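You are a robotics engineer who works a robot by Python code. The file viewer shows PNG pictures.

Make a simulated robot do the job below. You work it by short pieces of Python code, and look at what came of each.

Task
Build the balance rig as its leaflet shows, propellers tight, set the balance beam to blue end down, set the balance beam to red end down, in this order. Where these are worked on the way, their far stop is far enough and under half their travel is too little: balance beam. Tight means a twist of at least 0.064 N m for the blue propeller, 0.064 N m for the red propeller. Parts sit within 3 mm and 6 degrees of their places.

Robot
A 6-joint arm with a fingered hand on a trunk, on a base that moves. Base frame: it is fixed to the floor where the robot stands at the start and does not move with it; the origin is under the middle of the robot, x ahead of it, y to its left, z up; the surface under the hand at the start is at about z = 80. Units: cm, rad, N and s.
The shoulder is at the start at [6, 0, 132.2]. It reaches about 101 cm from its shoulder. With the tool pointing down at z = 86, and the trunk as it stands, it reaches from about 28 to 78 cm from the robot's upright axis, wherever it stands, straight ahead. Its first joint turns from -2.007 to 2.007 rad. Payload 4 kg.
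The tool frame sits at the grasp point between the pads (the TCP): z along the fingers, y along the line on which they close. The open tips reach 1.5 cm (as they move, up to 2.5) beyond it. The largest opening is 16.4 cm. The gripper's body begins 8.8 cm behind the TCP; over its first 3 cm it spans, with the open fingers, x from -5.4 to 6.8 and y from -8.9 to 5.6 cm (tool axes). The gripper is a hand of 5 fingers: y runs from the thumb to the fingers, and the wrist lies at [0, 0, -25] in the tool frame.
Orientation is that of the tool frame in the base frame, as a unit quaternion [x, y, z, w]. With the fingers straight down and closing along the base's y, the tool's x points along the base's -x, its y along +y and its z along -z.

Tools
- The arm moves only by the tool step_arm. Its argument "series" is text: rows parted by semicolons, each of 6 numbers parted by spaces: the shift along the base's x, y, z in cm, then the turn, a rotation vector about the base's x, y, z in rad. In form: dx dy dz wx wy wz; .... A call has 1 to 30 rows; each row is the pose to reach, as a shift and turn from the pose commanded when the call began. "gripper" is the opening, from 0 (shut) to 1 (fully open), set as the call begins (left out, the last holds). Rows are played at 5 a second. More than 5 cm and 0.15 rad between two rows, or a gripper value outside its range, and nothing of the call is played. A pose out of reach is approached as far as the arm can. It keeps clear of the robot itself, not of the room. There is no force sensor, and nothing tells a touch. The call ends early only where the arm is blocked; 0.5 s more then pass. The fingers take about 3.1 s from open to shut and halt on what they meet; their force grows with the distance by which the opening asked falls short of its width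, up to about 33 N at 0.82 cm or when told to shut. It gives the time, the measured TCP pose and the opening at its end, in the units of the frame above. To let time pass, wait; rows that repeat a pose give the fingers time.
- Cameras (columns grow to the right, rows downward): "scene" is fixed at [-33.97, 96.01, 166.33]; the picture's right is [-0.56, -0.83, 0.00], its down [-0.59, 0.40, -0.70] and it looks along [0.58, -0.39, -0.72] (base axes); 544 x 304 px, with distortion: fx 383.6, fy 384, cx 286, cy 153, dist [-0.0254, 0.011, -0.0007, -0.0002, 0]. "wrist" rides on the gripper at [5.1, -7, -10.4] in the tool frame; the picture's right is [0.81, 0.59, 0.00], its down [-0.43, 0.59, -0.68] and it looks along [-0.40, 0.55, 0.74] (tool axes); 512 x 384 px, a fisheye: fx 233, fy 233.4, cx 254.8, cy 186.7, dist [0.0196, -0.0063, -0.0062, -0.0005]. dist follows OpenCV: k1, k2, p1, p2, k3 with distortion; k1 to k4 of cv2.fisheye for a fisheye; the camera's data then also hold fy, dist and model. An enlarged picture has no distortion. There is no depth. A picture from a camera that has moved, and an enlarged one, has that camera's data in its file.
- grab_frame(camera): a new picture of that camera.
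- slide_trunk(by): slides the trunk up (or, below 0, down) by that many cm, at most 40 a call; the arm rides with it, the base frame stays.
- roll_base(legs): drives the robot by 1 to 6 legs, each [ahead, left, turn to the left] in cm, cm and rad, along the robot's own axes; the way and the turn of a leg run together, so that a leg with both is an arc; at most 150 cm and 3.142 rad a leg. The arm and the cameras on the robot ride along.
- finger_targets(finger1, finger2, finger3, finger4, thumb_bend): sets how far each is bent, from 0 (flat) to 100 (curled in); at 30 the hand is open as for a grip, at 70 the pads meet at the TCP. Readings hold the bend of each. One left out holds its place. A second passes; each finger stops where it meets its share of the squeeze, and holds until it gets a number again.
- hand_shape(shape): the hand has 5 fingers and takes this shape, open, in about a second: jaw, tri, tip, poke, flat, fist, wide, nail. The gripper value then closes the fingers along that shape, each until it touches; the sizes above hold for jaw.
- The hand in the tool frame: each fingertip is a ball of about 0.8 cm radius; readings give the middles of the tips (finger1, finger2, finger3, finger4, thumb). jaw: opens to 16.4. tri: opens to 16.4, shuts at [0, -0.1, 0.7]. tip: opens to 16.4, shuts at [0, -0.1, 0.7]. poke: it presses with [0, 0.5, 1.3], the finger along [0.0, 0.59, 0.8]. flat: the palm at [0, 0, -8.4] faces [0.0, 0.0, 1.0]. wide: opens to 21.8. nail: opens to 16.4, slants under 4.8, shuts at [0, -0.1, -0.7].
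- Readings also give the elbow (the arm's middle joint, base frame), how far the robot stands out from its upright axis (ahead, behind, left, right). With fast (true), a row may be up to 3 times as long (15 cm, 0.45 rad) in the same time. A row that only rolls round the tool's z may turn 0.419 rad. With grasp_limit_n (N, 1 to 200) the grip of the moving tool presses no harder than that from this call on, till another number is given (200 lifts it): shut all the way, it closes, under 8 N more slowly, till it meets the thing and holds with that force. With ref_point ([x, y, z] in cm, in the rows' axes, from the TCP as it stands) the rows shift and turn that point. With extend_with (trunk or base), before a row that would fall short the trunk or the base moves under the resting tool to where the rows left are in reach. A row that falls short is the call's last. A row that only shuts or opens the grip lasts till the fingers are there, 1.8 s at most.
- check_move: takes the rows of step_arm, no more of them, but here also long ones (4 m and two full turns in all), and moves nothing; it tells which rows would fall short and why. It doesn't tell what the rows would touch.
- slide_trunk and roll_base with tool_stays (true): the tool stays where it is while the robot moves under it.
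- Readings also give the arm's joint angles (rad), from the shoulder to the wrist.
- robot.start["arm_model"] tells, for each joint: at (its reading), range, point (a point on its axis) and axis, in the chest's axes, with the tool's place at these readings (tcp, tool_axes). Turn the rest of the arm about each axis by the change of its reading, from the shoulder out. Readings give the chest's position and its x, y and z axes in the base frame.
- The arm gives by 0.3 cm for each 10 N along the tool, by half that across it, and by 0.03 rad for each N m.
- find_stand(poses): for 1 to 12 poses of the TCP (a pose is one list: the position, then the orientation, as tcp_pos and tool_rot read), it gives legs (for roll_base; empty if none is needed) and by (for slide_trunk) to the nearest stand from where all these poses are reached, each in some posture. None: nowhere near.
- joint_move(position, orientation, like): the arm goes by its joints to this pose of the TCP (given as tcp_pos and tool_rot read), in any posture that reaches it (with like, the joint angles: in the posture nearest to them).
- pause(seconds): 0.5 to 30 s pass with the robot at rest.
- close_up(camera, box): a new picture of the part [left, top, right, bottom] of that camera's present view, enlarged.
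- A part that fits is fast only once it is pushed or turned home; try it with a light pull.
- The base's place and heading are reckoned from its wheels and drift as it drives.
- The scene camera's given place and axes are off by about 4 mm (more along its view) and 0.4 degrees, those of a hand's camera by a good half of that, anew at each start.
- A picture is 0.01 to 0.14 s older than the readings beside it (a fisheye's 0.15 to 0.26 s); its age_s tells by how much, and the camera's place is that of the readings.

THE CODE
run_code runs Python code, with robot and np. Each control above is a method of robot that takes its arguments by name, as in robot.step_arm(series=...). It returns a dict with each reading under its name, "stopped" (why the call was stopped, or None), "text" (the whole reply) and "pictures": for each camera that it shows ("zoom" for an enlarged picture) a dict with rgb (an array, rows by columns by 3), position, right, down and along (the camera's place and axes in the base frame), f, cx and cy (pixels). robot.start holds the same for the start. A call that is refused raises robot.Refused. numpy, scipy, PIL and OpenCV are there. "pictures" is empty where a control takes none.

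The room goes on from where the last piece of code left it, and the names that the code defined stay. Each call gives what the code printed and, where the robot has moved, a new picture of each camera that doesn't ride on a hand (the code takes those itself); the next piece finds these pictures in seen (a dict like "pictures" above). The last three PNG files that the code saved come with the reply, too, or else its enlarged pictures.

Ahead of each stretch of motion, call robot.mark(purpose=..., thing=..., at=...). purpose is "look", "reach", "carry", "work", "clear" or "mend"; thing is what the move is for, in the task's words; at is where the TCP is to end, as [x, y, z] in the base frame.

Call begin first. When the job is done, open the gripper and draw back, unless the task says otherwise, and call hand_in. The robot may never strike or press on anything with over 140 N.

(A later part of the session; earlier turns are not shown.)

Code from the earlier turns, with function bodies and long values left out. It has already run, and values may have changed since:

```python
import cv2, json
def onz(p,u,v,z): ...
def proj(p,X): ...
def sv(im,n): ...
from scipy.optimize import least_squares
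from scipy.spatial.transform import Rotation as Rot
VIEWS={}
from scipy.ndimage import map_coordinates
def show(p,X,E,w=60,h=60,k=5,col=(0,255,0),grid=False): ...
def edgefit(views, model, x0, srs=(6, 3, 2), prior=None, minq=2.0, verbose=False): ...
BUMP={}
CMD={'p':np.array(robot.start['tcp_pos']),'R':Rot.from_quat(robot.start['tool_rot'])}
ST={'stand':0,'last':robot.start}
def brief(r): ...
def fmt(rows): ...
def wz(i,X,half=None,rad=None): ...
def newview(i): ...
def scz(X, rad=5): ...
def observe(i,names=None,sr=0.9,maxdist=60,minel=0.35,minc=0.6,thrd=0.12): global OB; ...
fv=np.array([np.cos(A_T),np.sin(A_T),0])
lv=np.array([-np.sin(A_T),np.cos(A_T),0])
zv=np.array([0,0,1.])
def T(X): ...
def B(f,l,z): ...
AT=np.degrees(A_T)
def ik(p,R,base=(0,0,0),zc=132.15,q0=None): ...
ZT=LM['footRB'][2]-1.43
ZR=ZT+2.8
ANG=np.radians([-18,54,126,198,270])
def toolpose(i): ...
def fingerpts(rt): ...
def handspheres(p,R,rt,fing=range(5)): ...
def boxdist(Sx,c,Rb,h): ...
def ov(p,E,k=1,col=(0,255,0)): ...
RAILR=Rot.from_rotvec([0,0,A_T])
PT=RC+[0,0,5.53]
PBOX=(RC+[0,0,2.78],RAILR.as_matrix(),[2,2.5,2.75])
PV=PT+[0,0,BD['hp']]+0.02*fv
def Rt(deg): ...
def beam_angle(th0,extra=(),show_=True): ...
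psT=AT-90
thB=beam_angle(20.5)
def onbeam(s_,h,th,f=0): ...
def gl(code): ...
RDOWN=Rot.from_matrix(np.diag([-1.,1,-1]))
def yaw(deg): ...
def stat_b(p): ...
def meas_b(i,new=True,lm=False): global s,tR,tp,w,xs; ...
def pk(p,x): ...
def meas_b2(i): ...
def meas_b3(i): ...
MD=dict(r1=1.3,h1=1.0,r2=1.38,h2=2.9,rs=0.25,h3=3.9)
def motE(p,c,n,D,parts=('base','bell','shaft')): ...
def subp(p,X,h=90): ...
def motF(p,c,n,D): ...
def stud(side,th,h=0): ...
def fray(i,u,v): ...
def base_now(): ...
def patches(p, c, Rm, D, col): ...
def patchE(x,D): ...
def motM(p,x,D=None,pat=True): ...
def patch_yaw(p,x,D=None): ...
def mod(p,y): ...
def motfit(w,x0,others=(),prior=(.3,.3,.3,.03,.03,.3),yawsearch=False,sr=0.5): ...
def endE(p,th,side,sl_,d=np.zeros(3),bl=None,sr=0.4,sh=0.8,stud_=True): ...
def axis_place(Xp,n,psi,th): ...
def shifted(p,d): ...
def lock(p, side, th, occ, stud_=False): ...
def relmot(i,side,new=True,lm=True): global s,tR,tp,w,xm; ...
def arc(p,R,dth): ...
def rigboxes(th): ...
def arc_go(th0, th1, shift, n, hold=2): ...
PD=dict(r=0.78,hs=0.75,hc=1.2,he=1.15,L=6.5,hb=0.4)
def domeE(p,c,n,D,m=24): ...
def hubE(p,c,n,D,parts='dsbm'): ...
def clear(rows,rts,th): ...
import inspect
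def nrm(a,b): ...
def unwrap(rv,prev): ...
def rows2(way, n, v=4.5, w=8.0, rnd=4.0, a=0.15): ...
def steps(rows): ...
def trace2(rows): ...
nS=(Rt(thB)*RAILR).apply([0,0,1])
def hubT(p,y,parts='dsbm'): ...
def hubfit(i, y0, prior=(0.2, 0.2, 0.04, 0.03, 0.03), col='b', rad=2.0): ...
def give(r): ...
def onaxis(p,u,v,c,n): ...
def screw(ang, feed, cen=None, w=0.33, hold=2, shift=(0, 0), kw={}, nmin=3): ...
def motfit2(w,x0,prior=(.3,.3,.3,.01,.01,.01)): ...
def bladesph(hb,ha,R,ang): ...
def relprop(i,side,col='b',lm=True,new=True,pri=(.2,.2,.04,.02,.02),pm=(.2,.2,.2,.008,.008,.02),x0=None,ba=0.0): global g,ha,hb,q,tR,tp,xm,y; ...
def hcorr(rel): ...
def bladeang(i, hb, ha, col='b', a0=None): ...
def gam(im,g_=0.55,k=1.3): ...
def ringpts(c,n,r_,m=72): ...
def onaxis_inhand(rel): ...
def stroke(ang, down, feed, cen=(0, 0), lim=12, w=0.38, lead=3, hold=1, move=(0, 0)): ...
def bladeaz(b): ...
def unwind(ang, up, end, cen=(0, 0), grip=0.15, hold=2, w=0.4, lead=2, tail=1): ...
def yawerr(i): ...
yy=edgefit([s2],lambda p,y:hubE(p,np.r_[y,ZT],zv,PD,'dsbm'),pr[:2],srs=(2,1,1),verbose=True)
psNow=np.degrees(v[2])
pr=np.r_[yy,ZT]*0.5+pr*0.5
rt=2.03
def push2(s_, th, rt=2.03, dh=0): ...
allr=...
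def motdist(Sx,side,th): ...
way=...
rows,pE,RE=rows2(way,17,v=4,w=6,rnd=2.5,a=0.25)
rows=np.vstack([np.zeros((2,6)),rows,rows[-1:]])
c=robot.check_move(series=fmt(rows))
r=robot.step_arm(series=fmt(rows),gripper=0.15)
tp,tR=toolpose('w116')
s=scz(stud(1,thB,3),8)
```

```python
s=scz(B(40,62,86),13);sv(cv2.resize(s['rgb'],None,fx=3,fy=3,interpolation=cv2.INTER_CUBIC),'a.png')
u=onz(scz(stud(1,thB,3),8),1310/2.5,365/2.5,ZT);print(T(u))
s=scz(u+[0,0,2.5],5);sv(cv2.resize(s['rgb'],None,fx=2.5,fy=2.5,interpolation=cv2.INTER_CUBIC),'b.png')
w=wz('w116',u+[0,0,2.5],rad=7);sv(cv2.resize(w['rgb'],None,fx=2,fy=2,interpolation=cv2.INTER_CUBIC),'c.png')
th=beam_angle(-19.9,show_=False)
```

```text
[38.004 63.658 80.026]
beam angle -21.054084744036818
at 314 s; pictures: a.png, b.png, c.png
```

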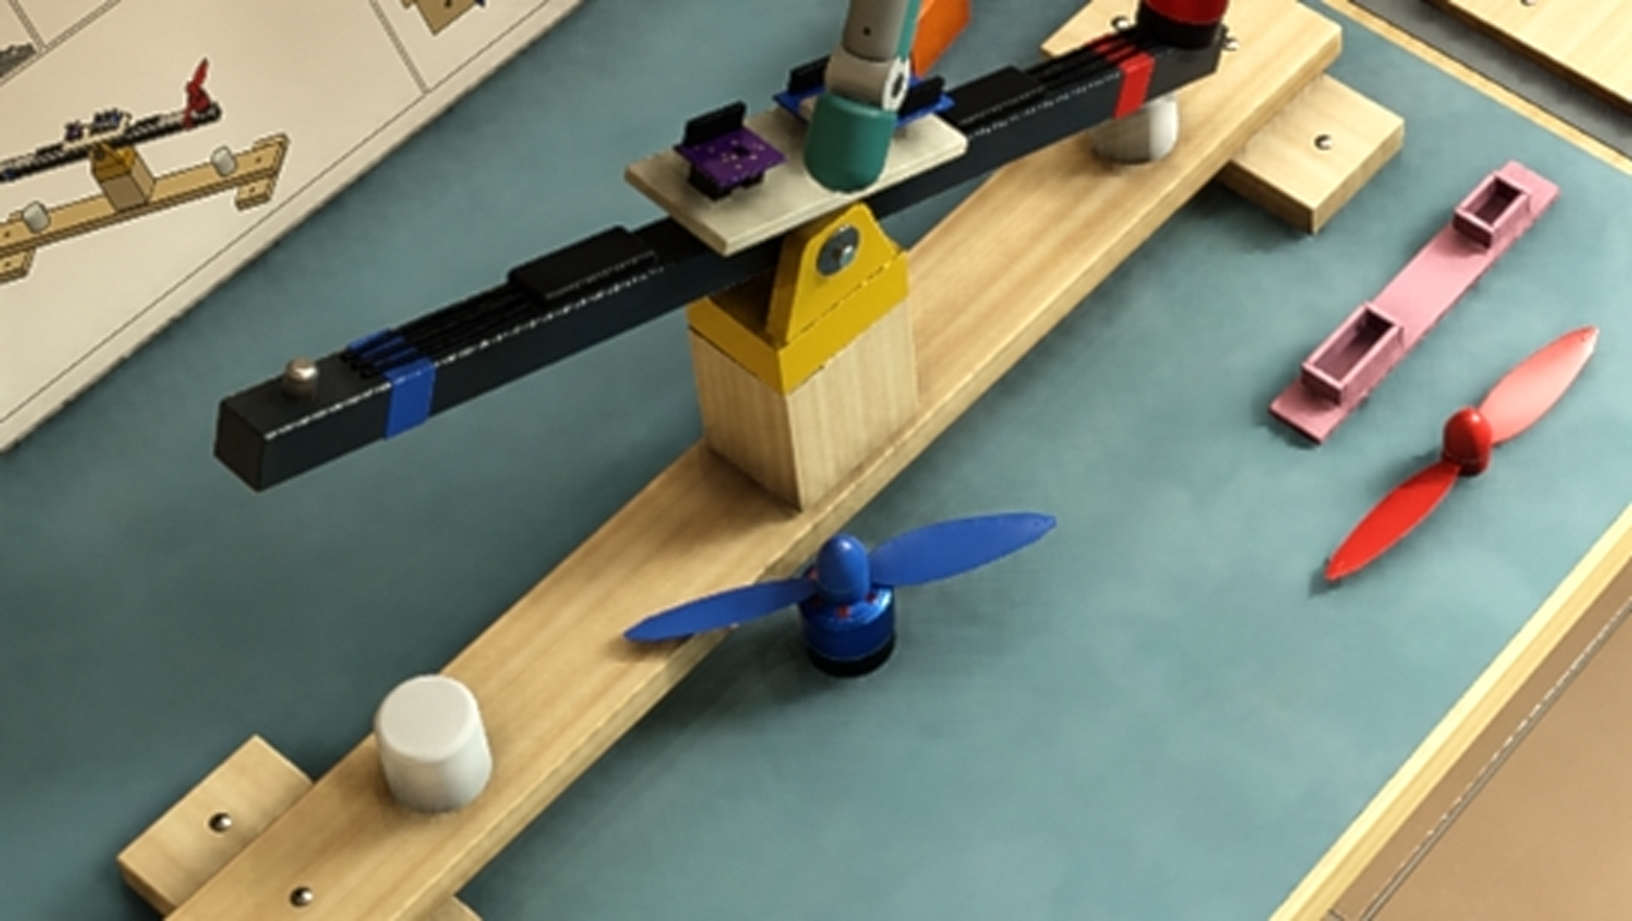

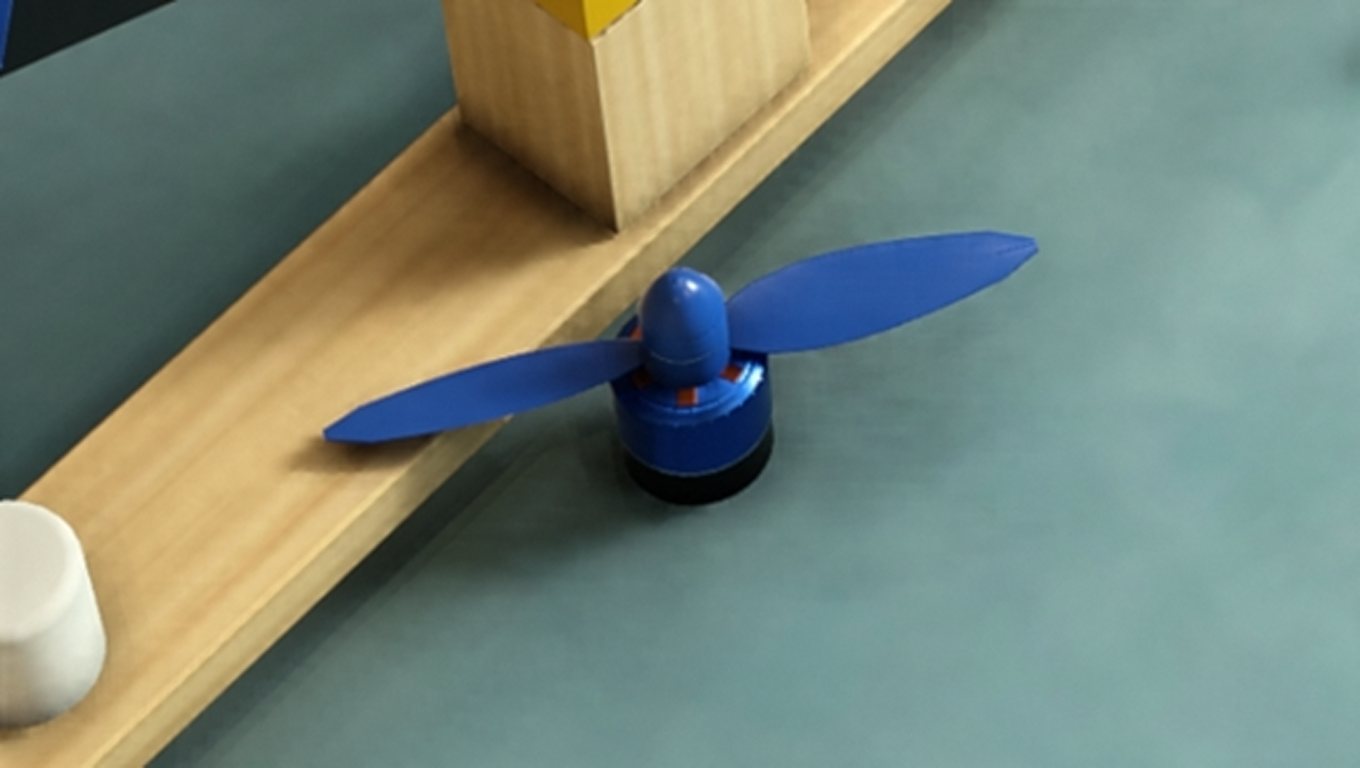

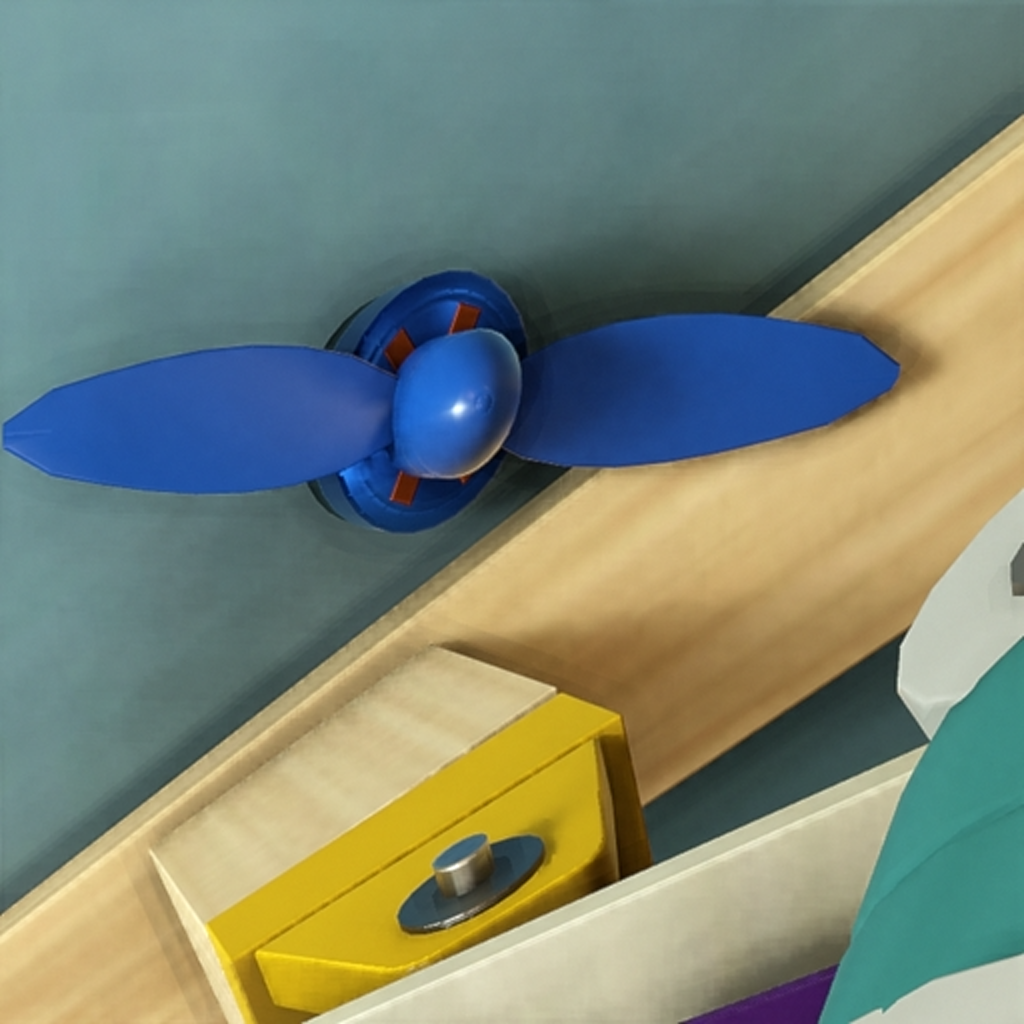

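```python
s=scz(u+[0,0,2.5],3.5);w=wz('w116',u+[0,0,2.5],rad=3)
sb=scz(u+[0,0,2.5],5)
mB=edgefit([s],lambda p,y:motE(p,np.r_[y,ZT],zv,MD,parts=('base','bell'))+hubE(p,np.r_[y,ZT+2.7],zv,PD,'dsm'),u[:2],srs=(6,3,2,1),verbose=True);mB=np.r_[mB,ZT];print(T(mB))
t1=onz(sb,(326+.5)/2.5-.5,(434+.5)/2.5-.5,ZT+3.13);t2=onz(sb,(1038+.5)/2.5-.5,(244+.5)/2.5-.5,ZT+3.13);d=T(t1)-T(t2);azB=np.degrees(np.arctan2(d[1],d[0]));print(T(t1),T(t2),T((t1+t2)/2),azB)
Em=lambda p:motE(p,mB,zv,MD,parts=('base','bell'))+hubE(p,mB+[0,0,2.7],zv,PD,'dsm')
sv(np.hstack([show(s,mB+[0,0,2.4],Em(s),w=100,h=128,k=3),ov(w,Em(w),1.5)]),'a.png')
sh=scz(tp+[0,0,12],17)
sv(ov(sh,[ringpts(tp+[0,0,h],zv,r_,60) for h,r_ in((9,5.7),(13.5,5.0),(17,4.0))],3),'b.png')
print(PBOX,T(PBOX[0]),{k:T(v) for k,v in BUMP.items()} if isinstance(BUMP,dict) else T(np.array(BUMP)) if np.ndim(BUMP)==1 else [T(b) for b in BUMP],ZR,T(PT))
```

```text
fit [18.001 71.822] rms 0.71
[37.906 63.605 80.026]
[41.781 68.468 83.156] [34.836 57.842 83.156] [38.308 63.155 83.156] 56.833458383940275
Traceback (most recent call last):
  File "code222", line 10, in <module>
    print(PBOX,T(PBOX[0]),{k:T(v) for k,v in BUMP.items()} if isinstance(BUMP,dict) else T(np.array(BUMP)) if np.ndim(BUMP)==1 else [T(b) for b in BUMP],ZR,T(PT))
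                             ~^^^
  File "code25", line 20, in T
    def T(X): X=np.asarray(X,float);return np.array([X@fv,X@lv,X[2]])
                                                     ~^~~
ValueError: matmul: Input operand 1 has a mismatch in its core dimension 0, with gufunc signature (n?,k),(k,m?)->(n?,m?) (size 3 is different from 4)
at 314 s; pictures: a.png, b.png
```

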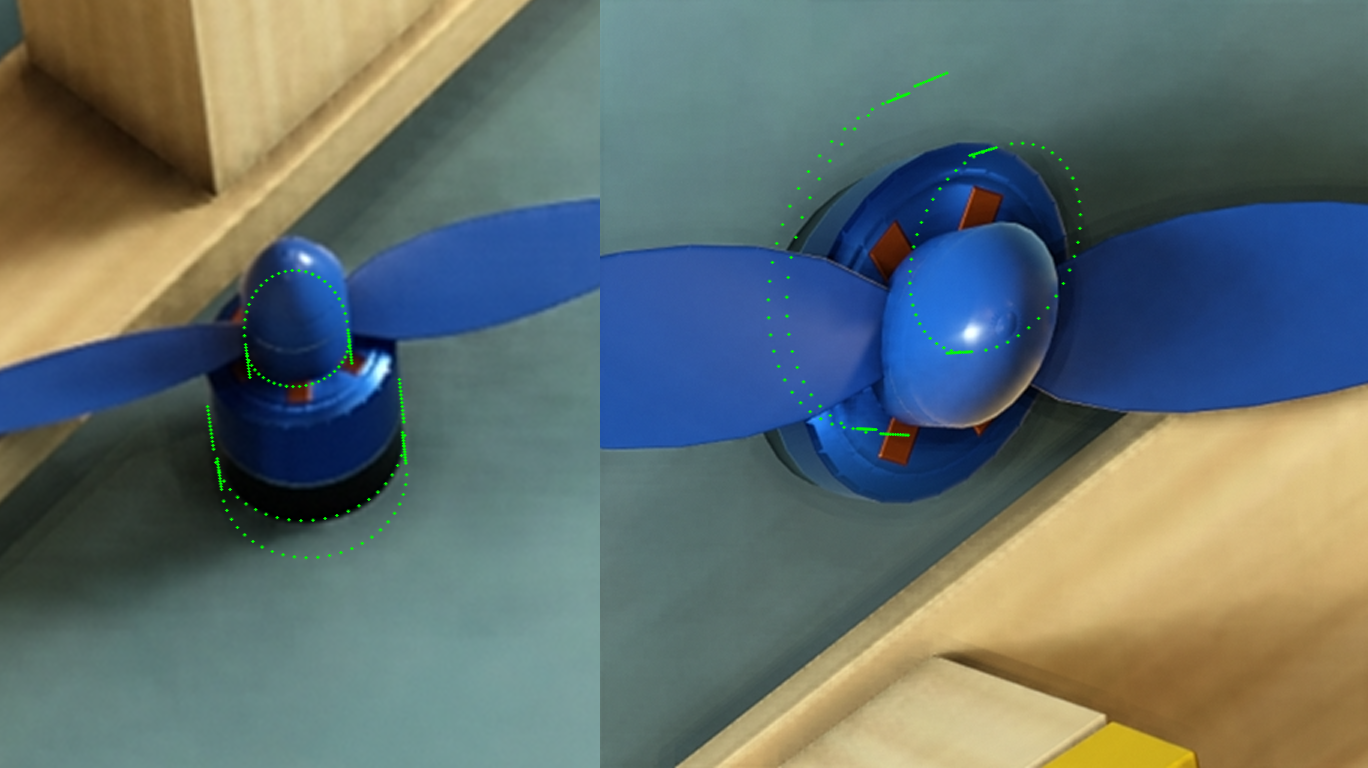

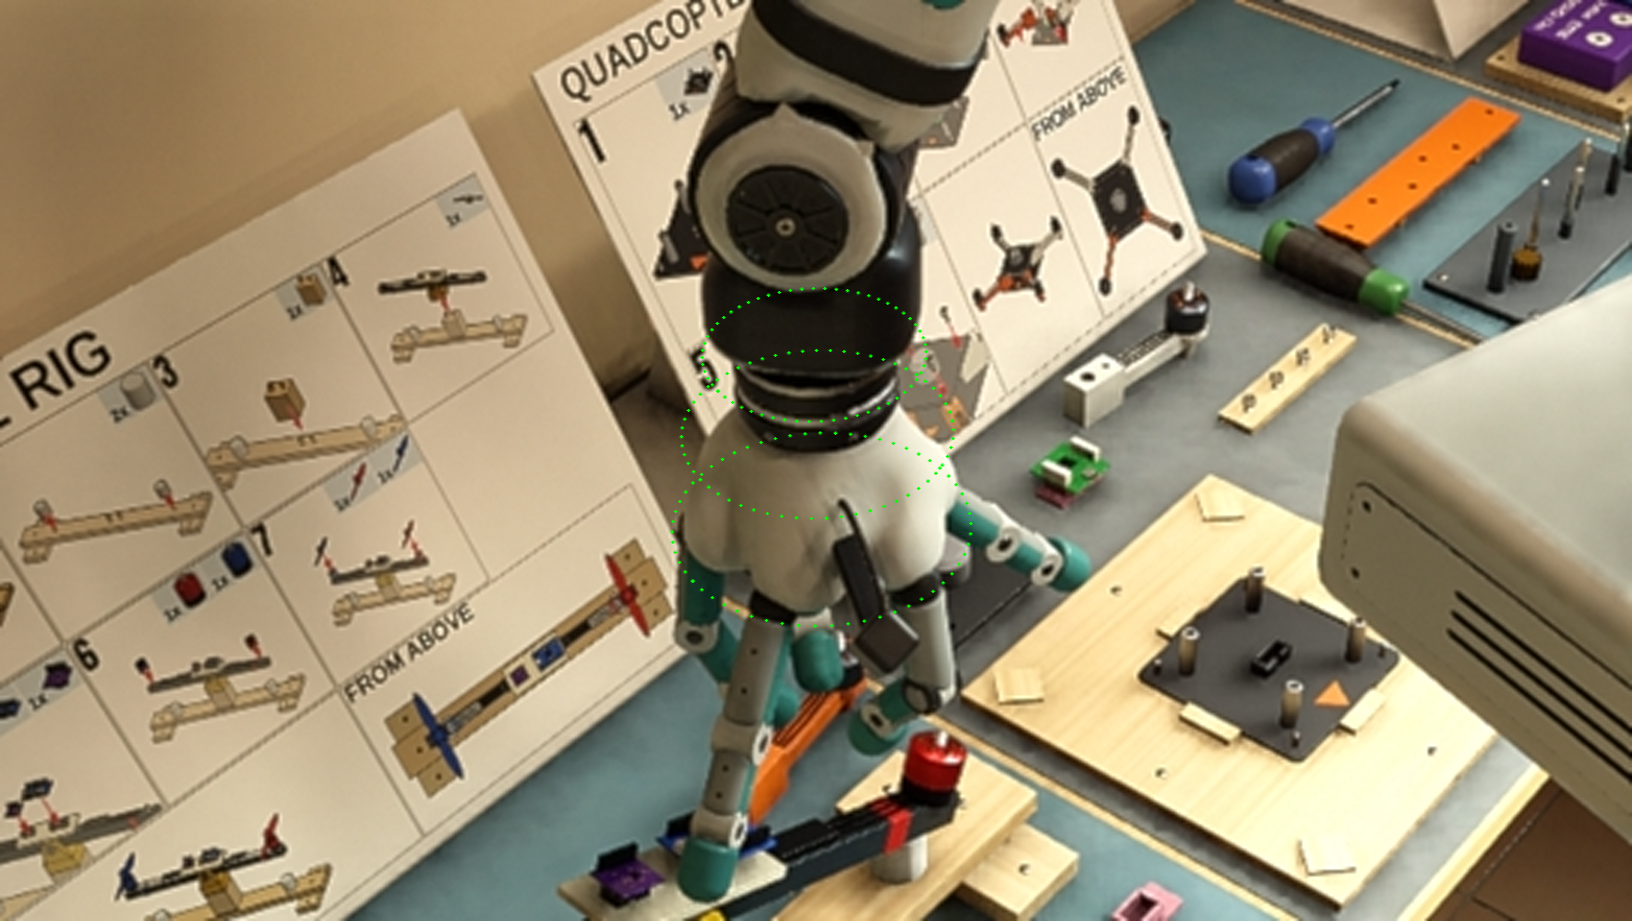

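```python
mB=edgefit([s],lambda p,y:motE(p,np.r_[y,ZT],zv,MD,parts=('base','bell'))+hubE(p,np.r_[y,ZT+2.7],zv,PD,'dsm'),B(38.31,63.15,ZT)[:2],srs=(3,2,1),verbose=True);mB=np.r_[mB,ZT];print(T(mB))
Em=lambda p:motE(p,mB,zv,MD,parts=('base','bell'))+hubE(p,mB+[0,0,2.7],zv,PD,'dsm')
sv(np.hstack([show(s,mB+[0,0,2.4],Em(s),w=100,h=128,k=3),ov(w,Em(w),1.5)]),'a.png')
print(PBOX,BUMP,ZR,T(PT),T(PV))
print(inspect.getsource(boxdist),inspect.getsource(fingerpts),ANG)
for b in rigboxes(-21): print(T(b[0]).round(1),np.round(b[2],2))
```

```text
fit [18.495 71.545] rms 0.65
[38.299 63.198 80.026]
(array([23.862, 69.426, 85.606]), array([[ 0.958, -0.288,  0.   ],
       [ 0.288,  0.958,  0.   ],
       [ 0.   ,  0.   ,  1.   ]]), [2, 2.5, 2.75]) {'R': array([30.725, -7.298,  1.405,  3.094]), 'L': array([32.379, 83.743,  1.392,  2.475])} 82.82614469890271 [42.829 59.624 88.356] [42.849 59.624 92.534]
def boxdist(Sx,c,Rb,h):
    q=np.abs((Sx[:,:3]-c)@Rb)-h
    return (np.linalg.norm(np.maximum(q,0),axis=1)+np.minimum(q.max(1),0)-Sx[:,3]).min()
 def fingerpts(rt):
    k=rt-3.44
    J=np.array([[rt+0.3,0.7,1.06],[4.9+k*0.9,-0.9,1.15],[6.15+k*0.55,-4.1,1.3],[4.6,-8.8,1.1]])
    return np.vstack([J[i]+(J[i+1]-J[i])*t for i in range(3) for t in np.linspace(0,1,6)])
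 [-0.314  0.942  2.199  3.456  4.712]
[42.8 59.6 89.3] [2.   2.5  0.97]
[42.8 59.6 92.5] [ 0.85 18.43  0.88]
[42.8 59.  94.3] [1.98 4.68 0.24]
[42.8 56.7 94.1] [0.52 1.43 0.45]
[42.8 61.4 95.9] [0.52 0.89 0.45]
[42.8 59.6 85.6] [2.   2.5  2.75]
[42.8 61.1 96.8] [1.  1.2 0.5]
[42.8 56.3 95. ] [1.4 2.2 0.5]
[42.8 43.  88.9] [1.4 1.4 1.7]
at 314 s; pictures: a.png
```

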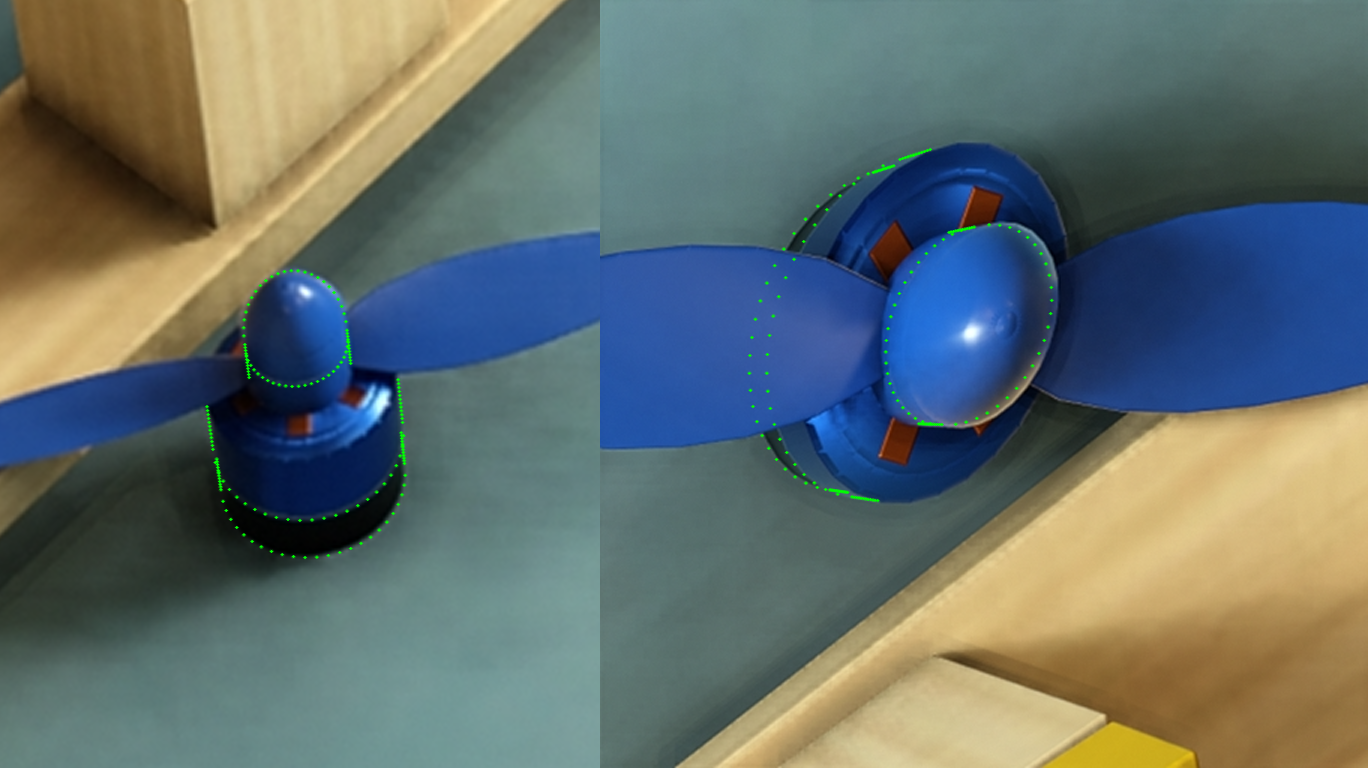

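```python
from scipy.ndimage import distance_transform_edt as edt
eb=np.cos(np.radians(azB+180))*fv+np.sin(np.radians(azB+180))*lv;ec=np.cross(zv,eb)   # outer blade, and its counter-clockwise side
Xg=mB+eb*4+[0,0,3.13]
s=scz(Xg,3);w=wz('w116',Xg,rad=3.5)
def sdf(p):
    im=cv2.GaussianBlur(p['rgb'].astype(np.float32),(0,0),0.8);m=(im[...,2]-im[...,1])>22
    return edt(~m)-edt(m)+np.where(m,0.5,-0.5)
D_=[sdf(s),sdf(w)];ed=[]
for r_ in(2.5,3,3.5,4,4.5,5,5.5,6):
    o=[]
    for sg in(1,-1):
        f=lambda x:[float(map_coordinates(d,proj(p,mB+eb*r_+ec*x[0]+zv*x[1])[::-1,None],order=1)[0]) for d,p in zip(D_,(s,w))]
        x=least_squares(f,[sg*0.65,3.13+sg*0.15],diff_step=0.02).x;o.append(x);ed.append(mB+eb*r_+ec*x[0]+zv*x[1])
    print(r_,o[0].round(2),o[1].round(2),'chord',np.linalg.norm(o[0]-o[1]).round(2),'pitch',np.degrees(np.arctan2(*(o[0]-o[1])[::-1])).round(1),'mid',((o[0]+o[1])/2).round(2))
a=ov(s,[np.array(ed)],1.68);b=ov(w,[np.array(ed)],1);sv(np.hstack([a[:510],b[:510]]),'a.png')
```

```text
2.5 [0.78 3.46] [-0.76  2.87] chord 1.65 pitch 21.0 mid [0.01 3.16]
3 [0.79 3.46] [-0.77  2.9 ] chord 1.66 pitch 19.6 mid [0.01 3.18]
3.5 [0.78 3.46] [-0.76  2.92] chord 1.62 pitch 19.3 mid [0.01 3.19]
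4 [0.73 3.44] [-0.7   2.95] chord 1.52 pitch 19.0 mid [0.01 3.19]
4.5 [0.67 3.39] [-0.64  2.99] chord 1.37 pitch 17.1 mid [0.01 3.19]
5 [0.59 3.35] [-0.56  3.  ] chord 1.21 pitch 17.0 mid [0.02 3.17]
5.5 [0.5  3.33] [-0.48  3.07] chord 1.01 pitch 14.9 mid [0.01 3.2 ]
6 [0.31 3.29] [-0.28  3.08] chord 0.63 pitch 19.1 mid [0.02 3.19]
at 314 s; pictures: a.png
```

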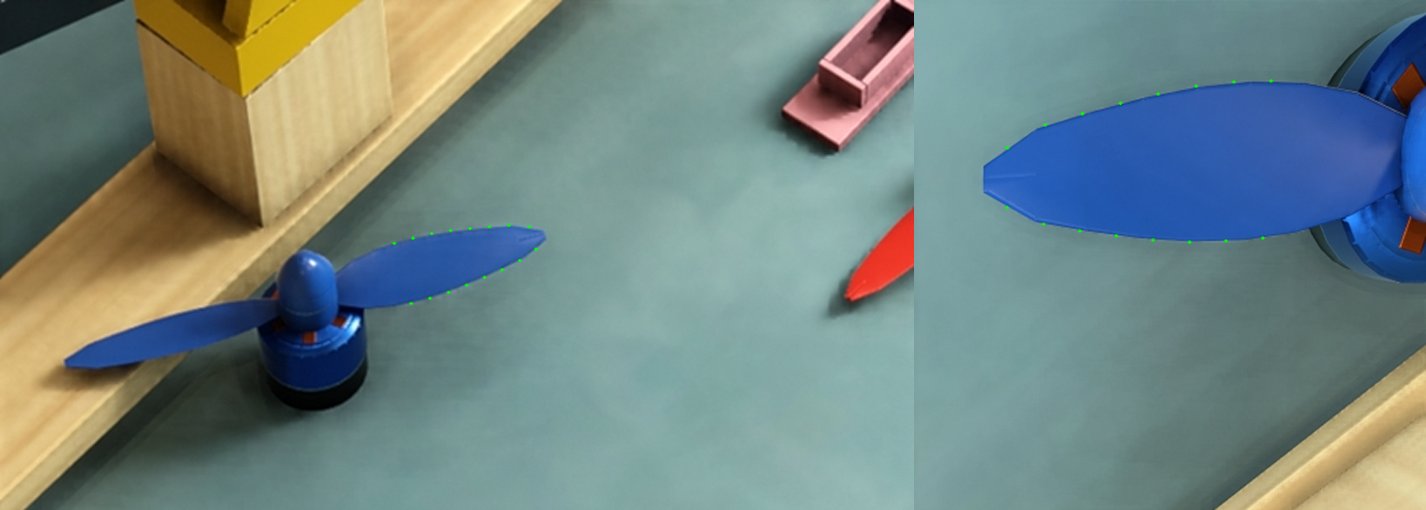

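```python
w=wz('w116',mB+[0,0,2.7],rad=2.2)
def patchscore(w,c,n,R0,angs):
    im=w['rgb'].astype(float);g_=cv2.GaussianBlur(((im[...,0]>im[...,2]*1.5)&(im[...,0]>im[...,1]*1.3)).astype(np.float32),(0,0),2);o=[]
    for a in angs:
        P=np.array([c+(R0*Rot.from_rotvec([0,0,np.radians(a+60*k)])).apply([r_,t_,MD['pz']]) for k in range(6) for r_ in(.8,.9,1.0) for t_ in(-.13,-.06,0,.06,.13)]);U=proj(w,P)
        o.append(map_coordinates(g_,[U[:,1],U[:,0]],order=1).sum())
    return np.array(o)
A=np.arange(0,60,1.);sc=patchscore(w,mB,zv,RAILR,A);k=np.exp(1j*np.radians(A*6))@sc**2;pa=np.degrees(np.angle(k))/6%60
print('patch az',pa,'blade minus patch',(azB-pa)%60,'before',(124.5-(36.7-AT))%60)
thB=-21.0;RS=Rt(thB)*RAILR;nS=RS.apply([0,0,1]);RM_=RAILR.as_matrix()
def obst(th):
    return dict(zip(['br','beam','deck','sR','sB','post','pur','blu','rmot'],rigboxes(th)),rail=(B(42.85,59.6,82.15),RM_,[2.6,22.5,0.7]),bolt=(B(42.85,59.62,92.53),RM_,[2.7,0.5,0.5]),cheek=(B(42.85,59.62,91.8),RM_,[1.9,1.8,1.7]),
        bL=(B(42.85,73.6,84.6),RM_,[1.4,1.4,1.9]),bR=(B(42.85,45.6,84.6),RM_,[1.4,1.4,1.9]),fL=(B(42.85,79.1,80.8),RM_,[6.3,2.2,0.75]),fR=(B(42.85,40.1,80.8),RM_,[6.3,2.2,0.75]),
        esc=(onbeam(8,1.1,th),(Rt(th)*RAILR).as_matrix(),[.7,2,.3]),stud=(stud(1,th,0.4),(Rt(th)*RAILR).as_matrix(),[.4,.4,.4]),
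        pink=(B(32.8,45,80.6),RM_,[1,6.2,.7]),rprop=(pr+[0,0,1.1],RM_,[1.2,6.5,1.1]),mat=(B(40,50,79),RM_,[20,60,1.03]))
def hand(p,R,rt,rs=11.7):
    F=[]
    for k in range(5):
        Fp=fingerpts(rt if k in(1,2,4) else rs).copy()
        if k in(0,3) and rs>7:
            Fp=np.array([[4.6,-8.8,1.15]])+np.linspace(0,1,14)[:,None]*np.array([[rs-4.6,7.8 if rs>11 else 9.2,-0.2]]);Fp[:,2]+=0.35*np.sin(np.linspace(0,np.pi,14))
        else: Fp[0]=[rt,0.62,0.82];Fp[1]=[rt+.45,0.3,1.0]
        F.append(np.c_[Fp[:,0]*np.cos(ANG[k]),Fp[:,0]*np.sin(ANG[k]),Fp[:,1],Fp[:,2]])
    t=np.arange(16)*np.pi/8
    for r_,z_,q_ in((4.2,-9.8,1.5),(3.8,-11.3,1.5),(2.9,-13,1.5)): F.append(np.c_[r_*np.cos(t),r_*np.sin(t),0*t+z_,0*t+q_])
    F.append(np.array([[0,0,-16,3.4],[0,0,-20,4.3],[0,0,-25,6],[5.3,-7.3,-10.8,2.0],[4,-5.5,-13,1.3]]));F=np.vstack(F)
    return np.c_[p+R.apply(F[:,:3]),F[:,3]]
def clr(p,R,rt,th,rs=11.7,skip=(),n=3):
    Sx=hand(p,R,rt,rs);d={k:round(float(boxdist(Sx,*b)),1) for k,b in obst(th).items() if k not in skip};return sorted(d.items(),key=lambda a:a[1])[:n]
def bladegrip(r_,tilt,al=0,c=None,az=None):
    c=mB if c is None else c;az=azB if az is None else az
    e=np.cos(np.radians(az+180))*fv+np.sin(np.radians(az+180))*lv;k=np.cross(zv,e)
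    R=Rot.from_rotvec(k*np.radians(al))*Rot.from_rotvec(e*np.radians(tilt))*yaw(psT+az+90)
    return c+e*r_+[0,0,3.18]-R.apply([0,0,0.62]),R
for r_ in(4.0,4.4):
  for tilt in(12,15,18):
    p,R=bladegrip(r_,tilt);print(r_,tilt,T(p).round(1),T(R.apply([0,0,-1])).round(2),T(R.apply([0,-1,0])).round(2),clr(p,R,2.3,thB,n=5))
```

```text
patch az 12.29736550842465 blade minus patch 44.53609287551563 before 44.52268231280409
4.0 12 [36.  59.9 83.8] [-0.17  0.11  0.98] [ 0.82 -0.54  0.21] [('br', -0.3), ('post', -0.1), ('cheek', 0.2), ('bolt', 0.5), ('deck', 1.0)]
4.0 15 [36.  59.9 83.8] [-0.22  0.14  0.97] [ 0.81 -0.53  0.26] [('br', -0.0), ('post', 0.1), ('cheek', 0.4), ('bolt', 0.7), ('rail', 1.3)]
4.0 18 [36.  60.  83.8] [-0.26  0.17  0.95] [ 0.8  -0.52  0.31] [('br', 0.3), ('post', 0.4), ('cheek', 0.5), ('bolt', 0.9), ('rail', 1.5)]
4.4 12 [35.8 59.6 83.8] [-0.17  0.11  0.98] [ 0.82 -0.54  0.21] [('br', -0.0), ('post', 0.1), ('cheek', 0.5), ('bolt', 0.8), ('deck', 1.2)]
4.4 15 [35.8 59.6 83.8] [-0.22  0.14  0.97] [ 0.81 -0.53  0.26] [('br', 0.2), ('post', 0.4), ('cheek', 0.6), ('bolt', 1.0), ('rail', 1.5)]
4.4 18 [35.7 59.6 83.8] [-0.26  0.17  0.95] [ 0.8  -0.52  0.31] [('br', 0.5), ('post', 0.6), ('cheek', 0.7), ('bolt', 1.2), ('rail', 1.6)]
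at 314 s; pictures: 1760_zoom.png
```

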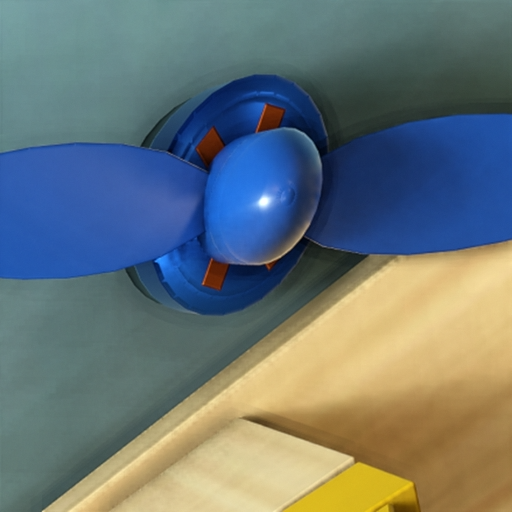

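```python
def leanR(ps,a,b): return Rot.from_rotvec(np.radians(a*fv+b*lv))*yaw(ps)
def unlean(R,ps0=0):
    n=R.apply([0,0,-1]);ax=np.cross(zv,n);rv=ax/(np.linalg.norm(ax)+1e-12)*np.arctan2(np.linalg.norm(ax),n[2])
    ps=np.degrees((Rot.from_rotvec(-rv)*R*RDOWN.inv()).as_rotvec()[2]);ps=ps0+(ps-ps0+180)%360-180
    return ps,np.degrees(rv@fv),np.degrees(rv@lv)
def rows3(way,n,v=4.0,w=8.0,rnd=3.0,a=0.2):
    # way: list of (pos, psi, lean about f, lean about l), from the present command on
    P=np.array([np.r_[CMD['p'],unlean(CMD['R'],CMD.get('psi',0))]]+[np.r_[x[0],x[1:]] for x in way]);pts=[]
    for i in range(len(P)-1):
        d=P[i+1]-P[i];L=max(np.linalg.norm(d[:3]),np.linalg.norm(d[3:])*v/w,1e-3);m=max(int(L/0.02),2)
        pts+=[P[i]+t*d for t in np.arange(m)/m]
    pts.append(P[-1]);pts=np.array(pts);N=len(pts);k=int(rnd/0.02)
    cs=np.vstack([np.zeros(6),np.cumsum(pts,0)]);i=np.arange(N);h=np.minimum(k,np.minimum(i,N-1-i));pts=(cs[i+h+1]-cs[i-h])/(2*h+1)[:,None]
    t=np.arange(1,n+1)/n;s=np.where(t<a,t**2/(2*a),np.where(t>1-a,1-a-(1-t)**2/(2*a),t-a/2))/(1-a)
    o=np.stack([np.interp(s*(N-1),np.arange(N),pts[:,j]) for j in range(6)],1);rows=[];prev=np.zeros(3)
    for x in o:
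        R_=leanR(*x[3:]);prev=unwrap((R_*CMD['R'].inv()).as_rotvec(),prev);rows.append(np.r_[x[:3]-CMD['p'],prev])
    return np.array(rows),(o[-1,:3],R_,o[-1,3])
def play(rows,end,hold=2,pre=0,**kw):
    rows=np.vstack([np.zeros((pre,6)),rows]+[rows[-1:]]*hold);c=robot.check_move(series=fmt(rows));assert c['text'].startswith('every row'),c['text']
    r=robot.step_arm(series=fmt(rows),**kw);CMD['p'],CMD['R'],CMD['psi']=end;brief(r);print('  tips',r['fingertips'])
    if r['stopped'] or 'short' in r['text']: print(r['text'])
    return r
def report(rows,rt,th,rs=11.7,skip=()):
    b,zc=base_now();q7=ST['last']['joint angles'][6]
    for j,rw in enumerate(rows):
        p=CMD['p']+rw[:3];R=Rot.from_rotvec(rw[3:])*CMD['R'];qq,e=ik(p,R,b,zc,q7);q7=qq[-1];print(j+1,T(p).round(1),qq.round(2),clr(p,R,rt,th,rs,skip,2))
    print(steps(rows),robot.check_move(series=fmt(rows))['text'].split('\n')[0])
CMD['psi']=psT
pG,RG=bladegrip(4.5,17,-2);pG=pG+RG.apply([0,0.15,0]);print(T(pG),T(RG.apply([0,0,-1])),clr(pG,RG,2.2,thB,n=5))
pG,RG=bladegrip(4.5,17,2);pG=pG+RG.apply([0,0.15,0]);print(T(pG),T(RG.apply([0,0,-1])),clr(pG,RG,2.2,thB,n=5))
```

```text
[35.576 59.624 83.755] [-0.226  0.188  0.956] [('br', 0.5), ('post', 0.6), ('cheek', 0.8), ('bolt', 1.1), ('rail', 1.6)]
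[35.555 59.592 83.755] [-0.263  0.132  0.956] [('br', 0.7), ('post', 0.8), ('cheek', 1.1), ('bolt', 1.5), ('mat', 1.7)]
at 314 s; pictures: none, as the robot has not moved
```

```python
uG=unlean(RG,60);print(uG)
hv=pG+RG.apply([0,0,-2.3])
way=[(B(36,53,99.5),psT+35,-1,-3),(B(31,58,95),psT+100,-5,-10),(B(30.5,60.3,88.5),uG[0]-5,*uG[1:]),(hv-0.8*fv+[0,0,.3],*uG),(hv,*uG)]
rows,end=rows3(way,27,v=3,w=9,rnd=2.0,a=0.15)
report(rows,2.2,thB)
def motclr(p,R,rt,c,az):
    Sx=hand(p,R,rt);e=np.cos(np.radians(az))*fv+np.sin(np.radians(az))*lv
    return round(float(boxdist(Sx,c+[0,0,3.18],np.stack([e,np.cross(zv,e),zv],1),[6.5,.8,.3])),1),round(float(boxdist(Sx,c+[0,0,2.4],RM_,[1,1,2.45])),1)
print([motclr(CMD['p']+rw[:3],Rot.from_rotvec(rw[3:])*CMD['R'],2.2,mB,azB) for rw in rows[-10:]])
```

```text
(np.float64(73.25720901819022), np.float64(-7.677369336938003), np.float64(-15.295094531344036))
1 [41.1 50.6 99.7] [-0.84  0.55  2.2  -0.    0.4   0.54] [('blu', 4.1), ('pur', 4.5)]
2 [40.7 50.8 99.7] [-0.85  0.54  2.21 -0.01  0.39  0.51] [('blu', 4.0), ('sR', 5.0)]
3 [40.1 51.1 99.7] [-0.87  0.54  2.22 -0.03  0.38  0.47] [('blu', 3.8), ('sR', 4.8)]
4 [39.2 51.5 99.6] [-0.89  0.53  2.24 -0.05  0.36  0.41] [('blu', 3.6), ('sR', 4.7)]
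5 [38.2 52.  99.6] [-0.92  0.52  2.26 -0.08  0.34  0.35] [('blu', 3.6), ('sR', 4.9)]
6 [37.1 52.5 99.5] [-0.95  0.51  2.28 -0.11  0.33  0.29] [('blu', 4.0), ('pur', 5.0)]
7 [36.2 52.9 99.4] [-0.99  0.51  2.3  -0.15  0.31  0.24] [('blu', 4.3), ('pur', 5.3)]
8 [35.5 53.5 99.1] [-1.02  0.51  2.31 -0.21  0.3   0.21] [('blu', 4.1), ('sR', 5.5)]
9 [35.  54.  98.6] [-1.05  0.53  2.31 -0.27  0.29  0.18] [('blu', 3.9), ('deck', 5.1)]
10 [34.5 54.5 98.1] [-1.08  0.54  2.31 -0.34  0.28  0.16] [('blu', 3.9), ('deck', 4.8)]
11 [34.  55.  97.7] [-1.11  0.55  2.31 -0.41  0.27  0.14] [('blu', 3.9), ('pur', 4.6)]
12 [33.4 55.6 97.2] [-1.14  0.57  2.3  -0.48  0.26  0.12] [('blu', 4.2), ('pur', 4.7)]
13 [32.9 56.1 96.7] [-1.17  0.59  2.3  -0.56  0.26  0.1 ] [('blu', 4.8), ('deck', 4.9)]
14 [32.4 56.6 96.2] [-1.2   0.6   2.29 -0.62  0.26  0.08] [('blu', 4.1), ('sR', 5.2)]
15 [31.9 57.1 95.8] [-1.23  0.62  2.29 -0.69  0.27  0.05] [('blu', 3.1), ('sR', 4.1)]
16 [31.3 57.7 95.3] [-1.26  0.64  2.28 -0.75  0.27  0.02] [('blu', 2.0), ('sR', 3.0)]
17 [31.  58.1 94.6] [-1.28  0.66  2.27 -0.82  0.28 -0.  ] [('blu', 0.8), ('sR', 1.8)]
18 [30.9 58.5 93.5] [-1.3   0.7   2.25 -0.9   0.28 -0.02] [('pur', -0.2), ('blu', -0.0)]
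19 [30.8 58.9 92.5] [-1.32  0.74  2.23 -0.98  0.28 -0.04] [('sB', -0.6), ('deck', -0.5)]
20 [30.7 59.3 91.4] [-1.34  0.77  2.21 -1.05  0.29 -0.08] [('deck', -0.8), ('beam', -0.5)]
21 [30.6 59.6 90.3] [-1.35  0.81  2.18 -1.1   0.3  -0.12] [('beam', 0.0), ('deck', 0.7)]
22 [30.6 60.  89.3] [-1.37  0.85  2.16 -1.15  0.31 -0.17] [('beam', 1.4), ('deck', 2.5)]
23 [31.2 60.2 88.2] [-1.36  0.88  2.13 -1.2   0.32 -0.23] [('beam', 2.4), ('deck', 3.5)]
24 [32.7 60.1 87.1] [-1.33  0.92  2.09 -1.23  0.32 -0.27] [('beam', 2.3), ('br', 3.3)]
25 [33.9 59.9 86.4] [-1.3   0.94  2.07 -1.25  0.31 -0.31] [('beam', 2.0), ('bolt', 2.1)]
26 [34.7 59.9 86.1] [-1.29  0.96  2.05 -1.25  0.31 -0.33] [('bolt', 1.5), ('beam', 1.7)]
27 [35.  59.9 86. ] [-1.28  0.96  2.05 -1.25  0.31 -0.34] [('bolt', 1.3), ('cheek', 1.4)]
(np.float64(1.79), np.float64(0.12), np.float64(0.121)) every row is in reach
[(9.1, 9.1), (8.3, 8.3), (7.3, 7.7), (6.2, 7.2), (5.2, 6.6), (4.0, 5.6), (2.9, 4.2), (2.2, 3.1), (1.6, 2.4), (1.3, 2.1)]
at 314 s; pictures: scene
```

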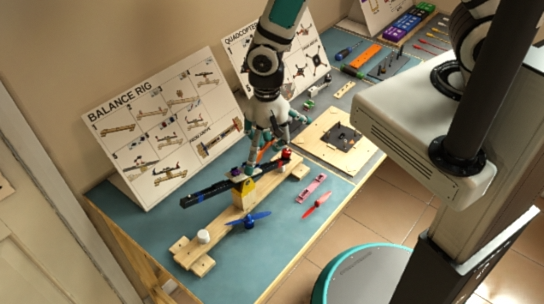

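```python
way=[(B(36,54.5,100),psT+50,-2,-4),(B(30.8,59.8,98.5),psT+135,-6,-13),(B(29.3,61,94),*uG),(B(30.3,60.7,89),*uG),(hv-0.8*fv+[0,0,.3],*uG),(hv,*uG)]
rows,end=rows3(way,28,v=2.4,w=9,rnd=2.0,a=0.12)
report(rows,2.2,thB)
```

```text
1 [41.1 50.6 99.7] [-0.84  0.55  2.2  -0.01  0.4   0.53] [('blu', 4.1), ('pur', 4.6)]
2 [40.7 50.9 99.7] [-0.85  0.54  2.21 -0.02  0.39  0.5 ] [('blu', 4.0), ('sR', 5.0)]
3 [40.1 51.4 99.8] [-0.87  0.53  2.22 -0.04  0.38  0.44] [('blu', 3.8), ('sR', 4.8)]
4 [39.3 52.  99.8] [-0.91  0.53  2.23 -0.07  0.37  0.36] [('blu', 3.5), ('sR', 4.7)]
5 [38.5 52.6 99.9] [-0.94  0.52  2.25 -0.1   0.36  0.29] [('blu', 3.5), ('pur', 4.5)]
6 [37.7 53.2 99.9] [-0.97  0.51  2.26 -0.14  0.35  0.22] [('blu', 3.8), ('pur', 4.5)]
7 [ 36.9  53.8 100. ] [-1.    0.51  2.27 -0.18  0.35  0.15] [('blu', 4.1), ('pur', 5.0)]
8 [ 36.1  54.4 100. ] [-1.03  0.5   2.28 -0.22  0.34  0.08] [('blu', 4.1), ('pur', 5.2)]
9 [35.5 55.  99.9] [-1.06  0.51  2.28 -0.27  0.34  0.02] [('blu', 4.2), ('pur', 4.9)]
10 [35.1 55.5 99.7] [-1.09  0.51  2.28 -0.32  0.33 -0.04] [('blu', 4.3), ('pur', 4.7)]
11 [34.6 55.9 99.6] [-1.12  0.51  2.29 -0.38  0.33 -0.09] [('blu', 4.6), ('pur', 4.8)]
12 [34.1 56.4 99.5] [-1.15  0.52  2.29 -0.43  0.33 -0.15] [('blu', 5.1), ('pur', 5.2)]
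13 [33.6 56.9 99.3] [-1.17  0.52  2.29 -0.48  0.33 -0.21] [('pur', 5.7), ('blu', 5.7)]
14 [33.1 57.4 99.2] [-1.2   0.53  2.29 -0.53  0.33 -0.27] [('blu', 5.6), ('pur', 6.0)]
15 [32.7 57.9 99. ] [-1.23  0.53  2.29 -0.58  0.34 -0.33] [('pur', 4.8), ('blu', 4.9)]
16 [32.2 58.4 98.9] [-1.26  0.54  2.28 -0.63  0.35 -0.4 ] [('pur', 3.9), ('sB', 4.9)]
17 [31.7 58.9 98.8] [-1.29  0.55  2.28 -0.67  0.36 -0.47] [('pur', 3.1), ('sB', 4.2)]
18 [31.2 59.4 98.6] [-1.31  0.56  2.27 -0.7   0.37 -0.55] [('pur', 3.2), ('sB', 4.1)]
19 [30.7 59.9 98. ] [-1.34  0.58  2.26 -0.75  0.37 -0.59] [('esc', 3.5), ('pur', 3.7)]
20 [30.1 60.4 96.4] [-1.38  0.63  2.24 -0.83  0.37 -0.57] [('esc', 2.4), ('beam', 2.6)]
21 [29.6 60.8 94.4] [-1.4   0.7   2.22 -0.92  0.37 -0.53] [('beam', 2.5), ('esc', 2.7)]
22 [29.6 60.9 92.4] [-1.41  0.76  2.19 -1.    0.36 -0.47] [('beam', 2.7), ('esc', 3.3)]
23 [30.1 60.8 90.4] [-1.4   0.82  2.16 -1.08  0.34 -0.39] [('beam', 2.9), ('esc', 4.0)]
24 [31.  60.6 88.7] [-1.37  0.87  2.13 -1.16  0.33 -0.34] [('beam', 3.0), ('esc', 4.2)]
25 [32.6 60.2 87.4] [-1.34  0.91  2.1  -1.21  0.32 -0.32] [('beam', 2.5), ('bolt', 3.2)]
26 [33.8 60.  86.5] [-1.31  0.94  2.07 -1.24  0.31 -0.32] [('beam', 2.1), ('bolt', 2.1)]
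27 [34.7 59.9 86.1] [-1.29  0.96  2.05 -1.25  0.31 -0.33] [('bolt', 1.5), ('beam', 1.7)]
28 [35.  59.9 86. ] [-1.28  0.96  2.05 -1.25  0.31 -0.34] [('bolt', 1.3), ('cheek', 1.4)]
(np.float64(2.09), np.float64(0.138), np.float64(0.138)) every row is in reach
at 314 s; pictures: scene
```

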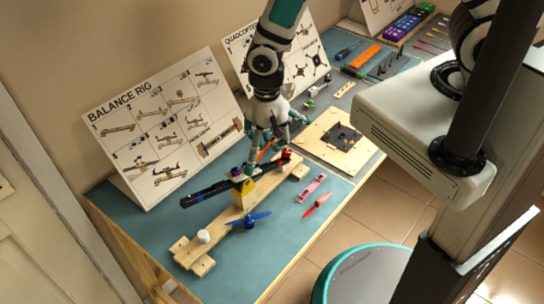

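```python
robot.mark(purpose='mend',thing='blue motor',at=[float(a) for a in pG])
r=play(rows,end,gripper=0.171)
ST['wv']='w117';newview('w117');observe('w117');tp,tR=toolpose('w117');print('off',T(tp)-T(CMD['p']),(tR*CMD['R'].inv()).as_rotvec()*1000)
sv(cv2.resize(VIEWS['w117']['rgb'],None,fx=2,fy=2,interpolation=cv2.INTER_CUBIC),'b.png')
w=wz('w117',mB+eb*3+[0,0,3.1],rad=5)
Em=lambda p,c=None:motE(p,mB,zv,MD,parts=('base','bell'))+hubE(p,mB+[0,0,2.7],zv,PD,'dsm')
sv(ov(w,Em(w)+[np.array(ed)],2),'a.png')
s=scz(tp+[0,0,2],10);sv(cv2.resize(s['rgb'],None,fx=3,fy=3,interpolation=cv2.INTER_CUBIC),'c.png')
```

```text
t 320.3 tcp [16.26, 67.41, 85.97] err [ 0.022 -0.009  0.017] [-4.11   9.726 -4.165] open 2.99 stopped None
  q [-1.274, 0.951, 0.0, 2.053, -1.229, 0.307, -0.361] bend [0.0, 63.0, 63.0, 0.0, 62.0] chest [-8.62, 30.12, 132.22]
  tips [[11.36, -3.66, -1.12], [1.33, 1.77, 0.76], [-1.27, 1.77, 0.63], [-11.18, -3.57, -1.01], [-0.01, -2.15, 0.6]]
Traceback (most recent call last):
  File "code229", line 4, in <module>
    ST['wv']='w117';newview('w117');observe('w117');tp,tR=toolpose('w117');print('off',T(tp)-T(CMD['p']),(tR*CMD['R'].inv()).as_rotvec()*1000)
                                    ~~~~~~~^^^^^^^^
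  File "code21", line 30, in observe
    e=pnp(i);bad=[n for n in e if e[n]>0.13]
  File "code21", line 8, in pnp
    s=least_squares(f,CAL['view'].get(i,np.zeros(6)),x_scale='jac');f(s.x);pos,R=pose(i)
  File "code21", line 6, in f
    e=np.array([np.cross(LM[o[1]]-pos,R@o[2])/o[3] for o in obs]);nn=np.linalg.norm(e,axis=1,keepdims=True)
                                                                     ~~~~~~~~~~~~~~^^^^^^^^^^^^^^^^^^^^^^^^
numpy.exceptions.AxisError: axis 1 is out of bounds for array of dimension 1
at 320 s; pictures: scene, 1768_zoom.png, 1769_zoom.png, 1770_zoom.png
```

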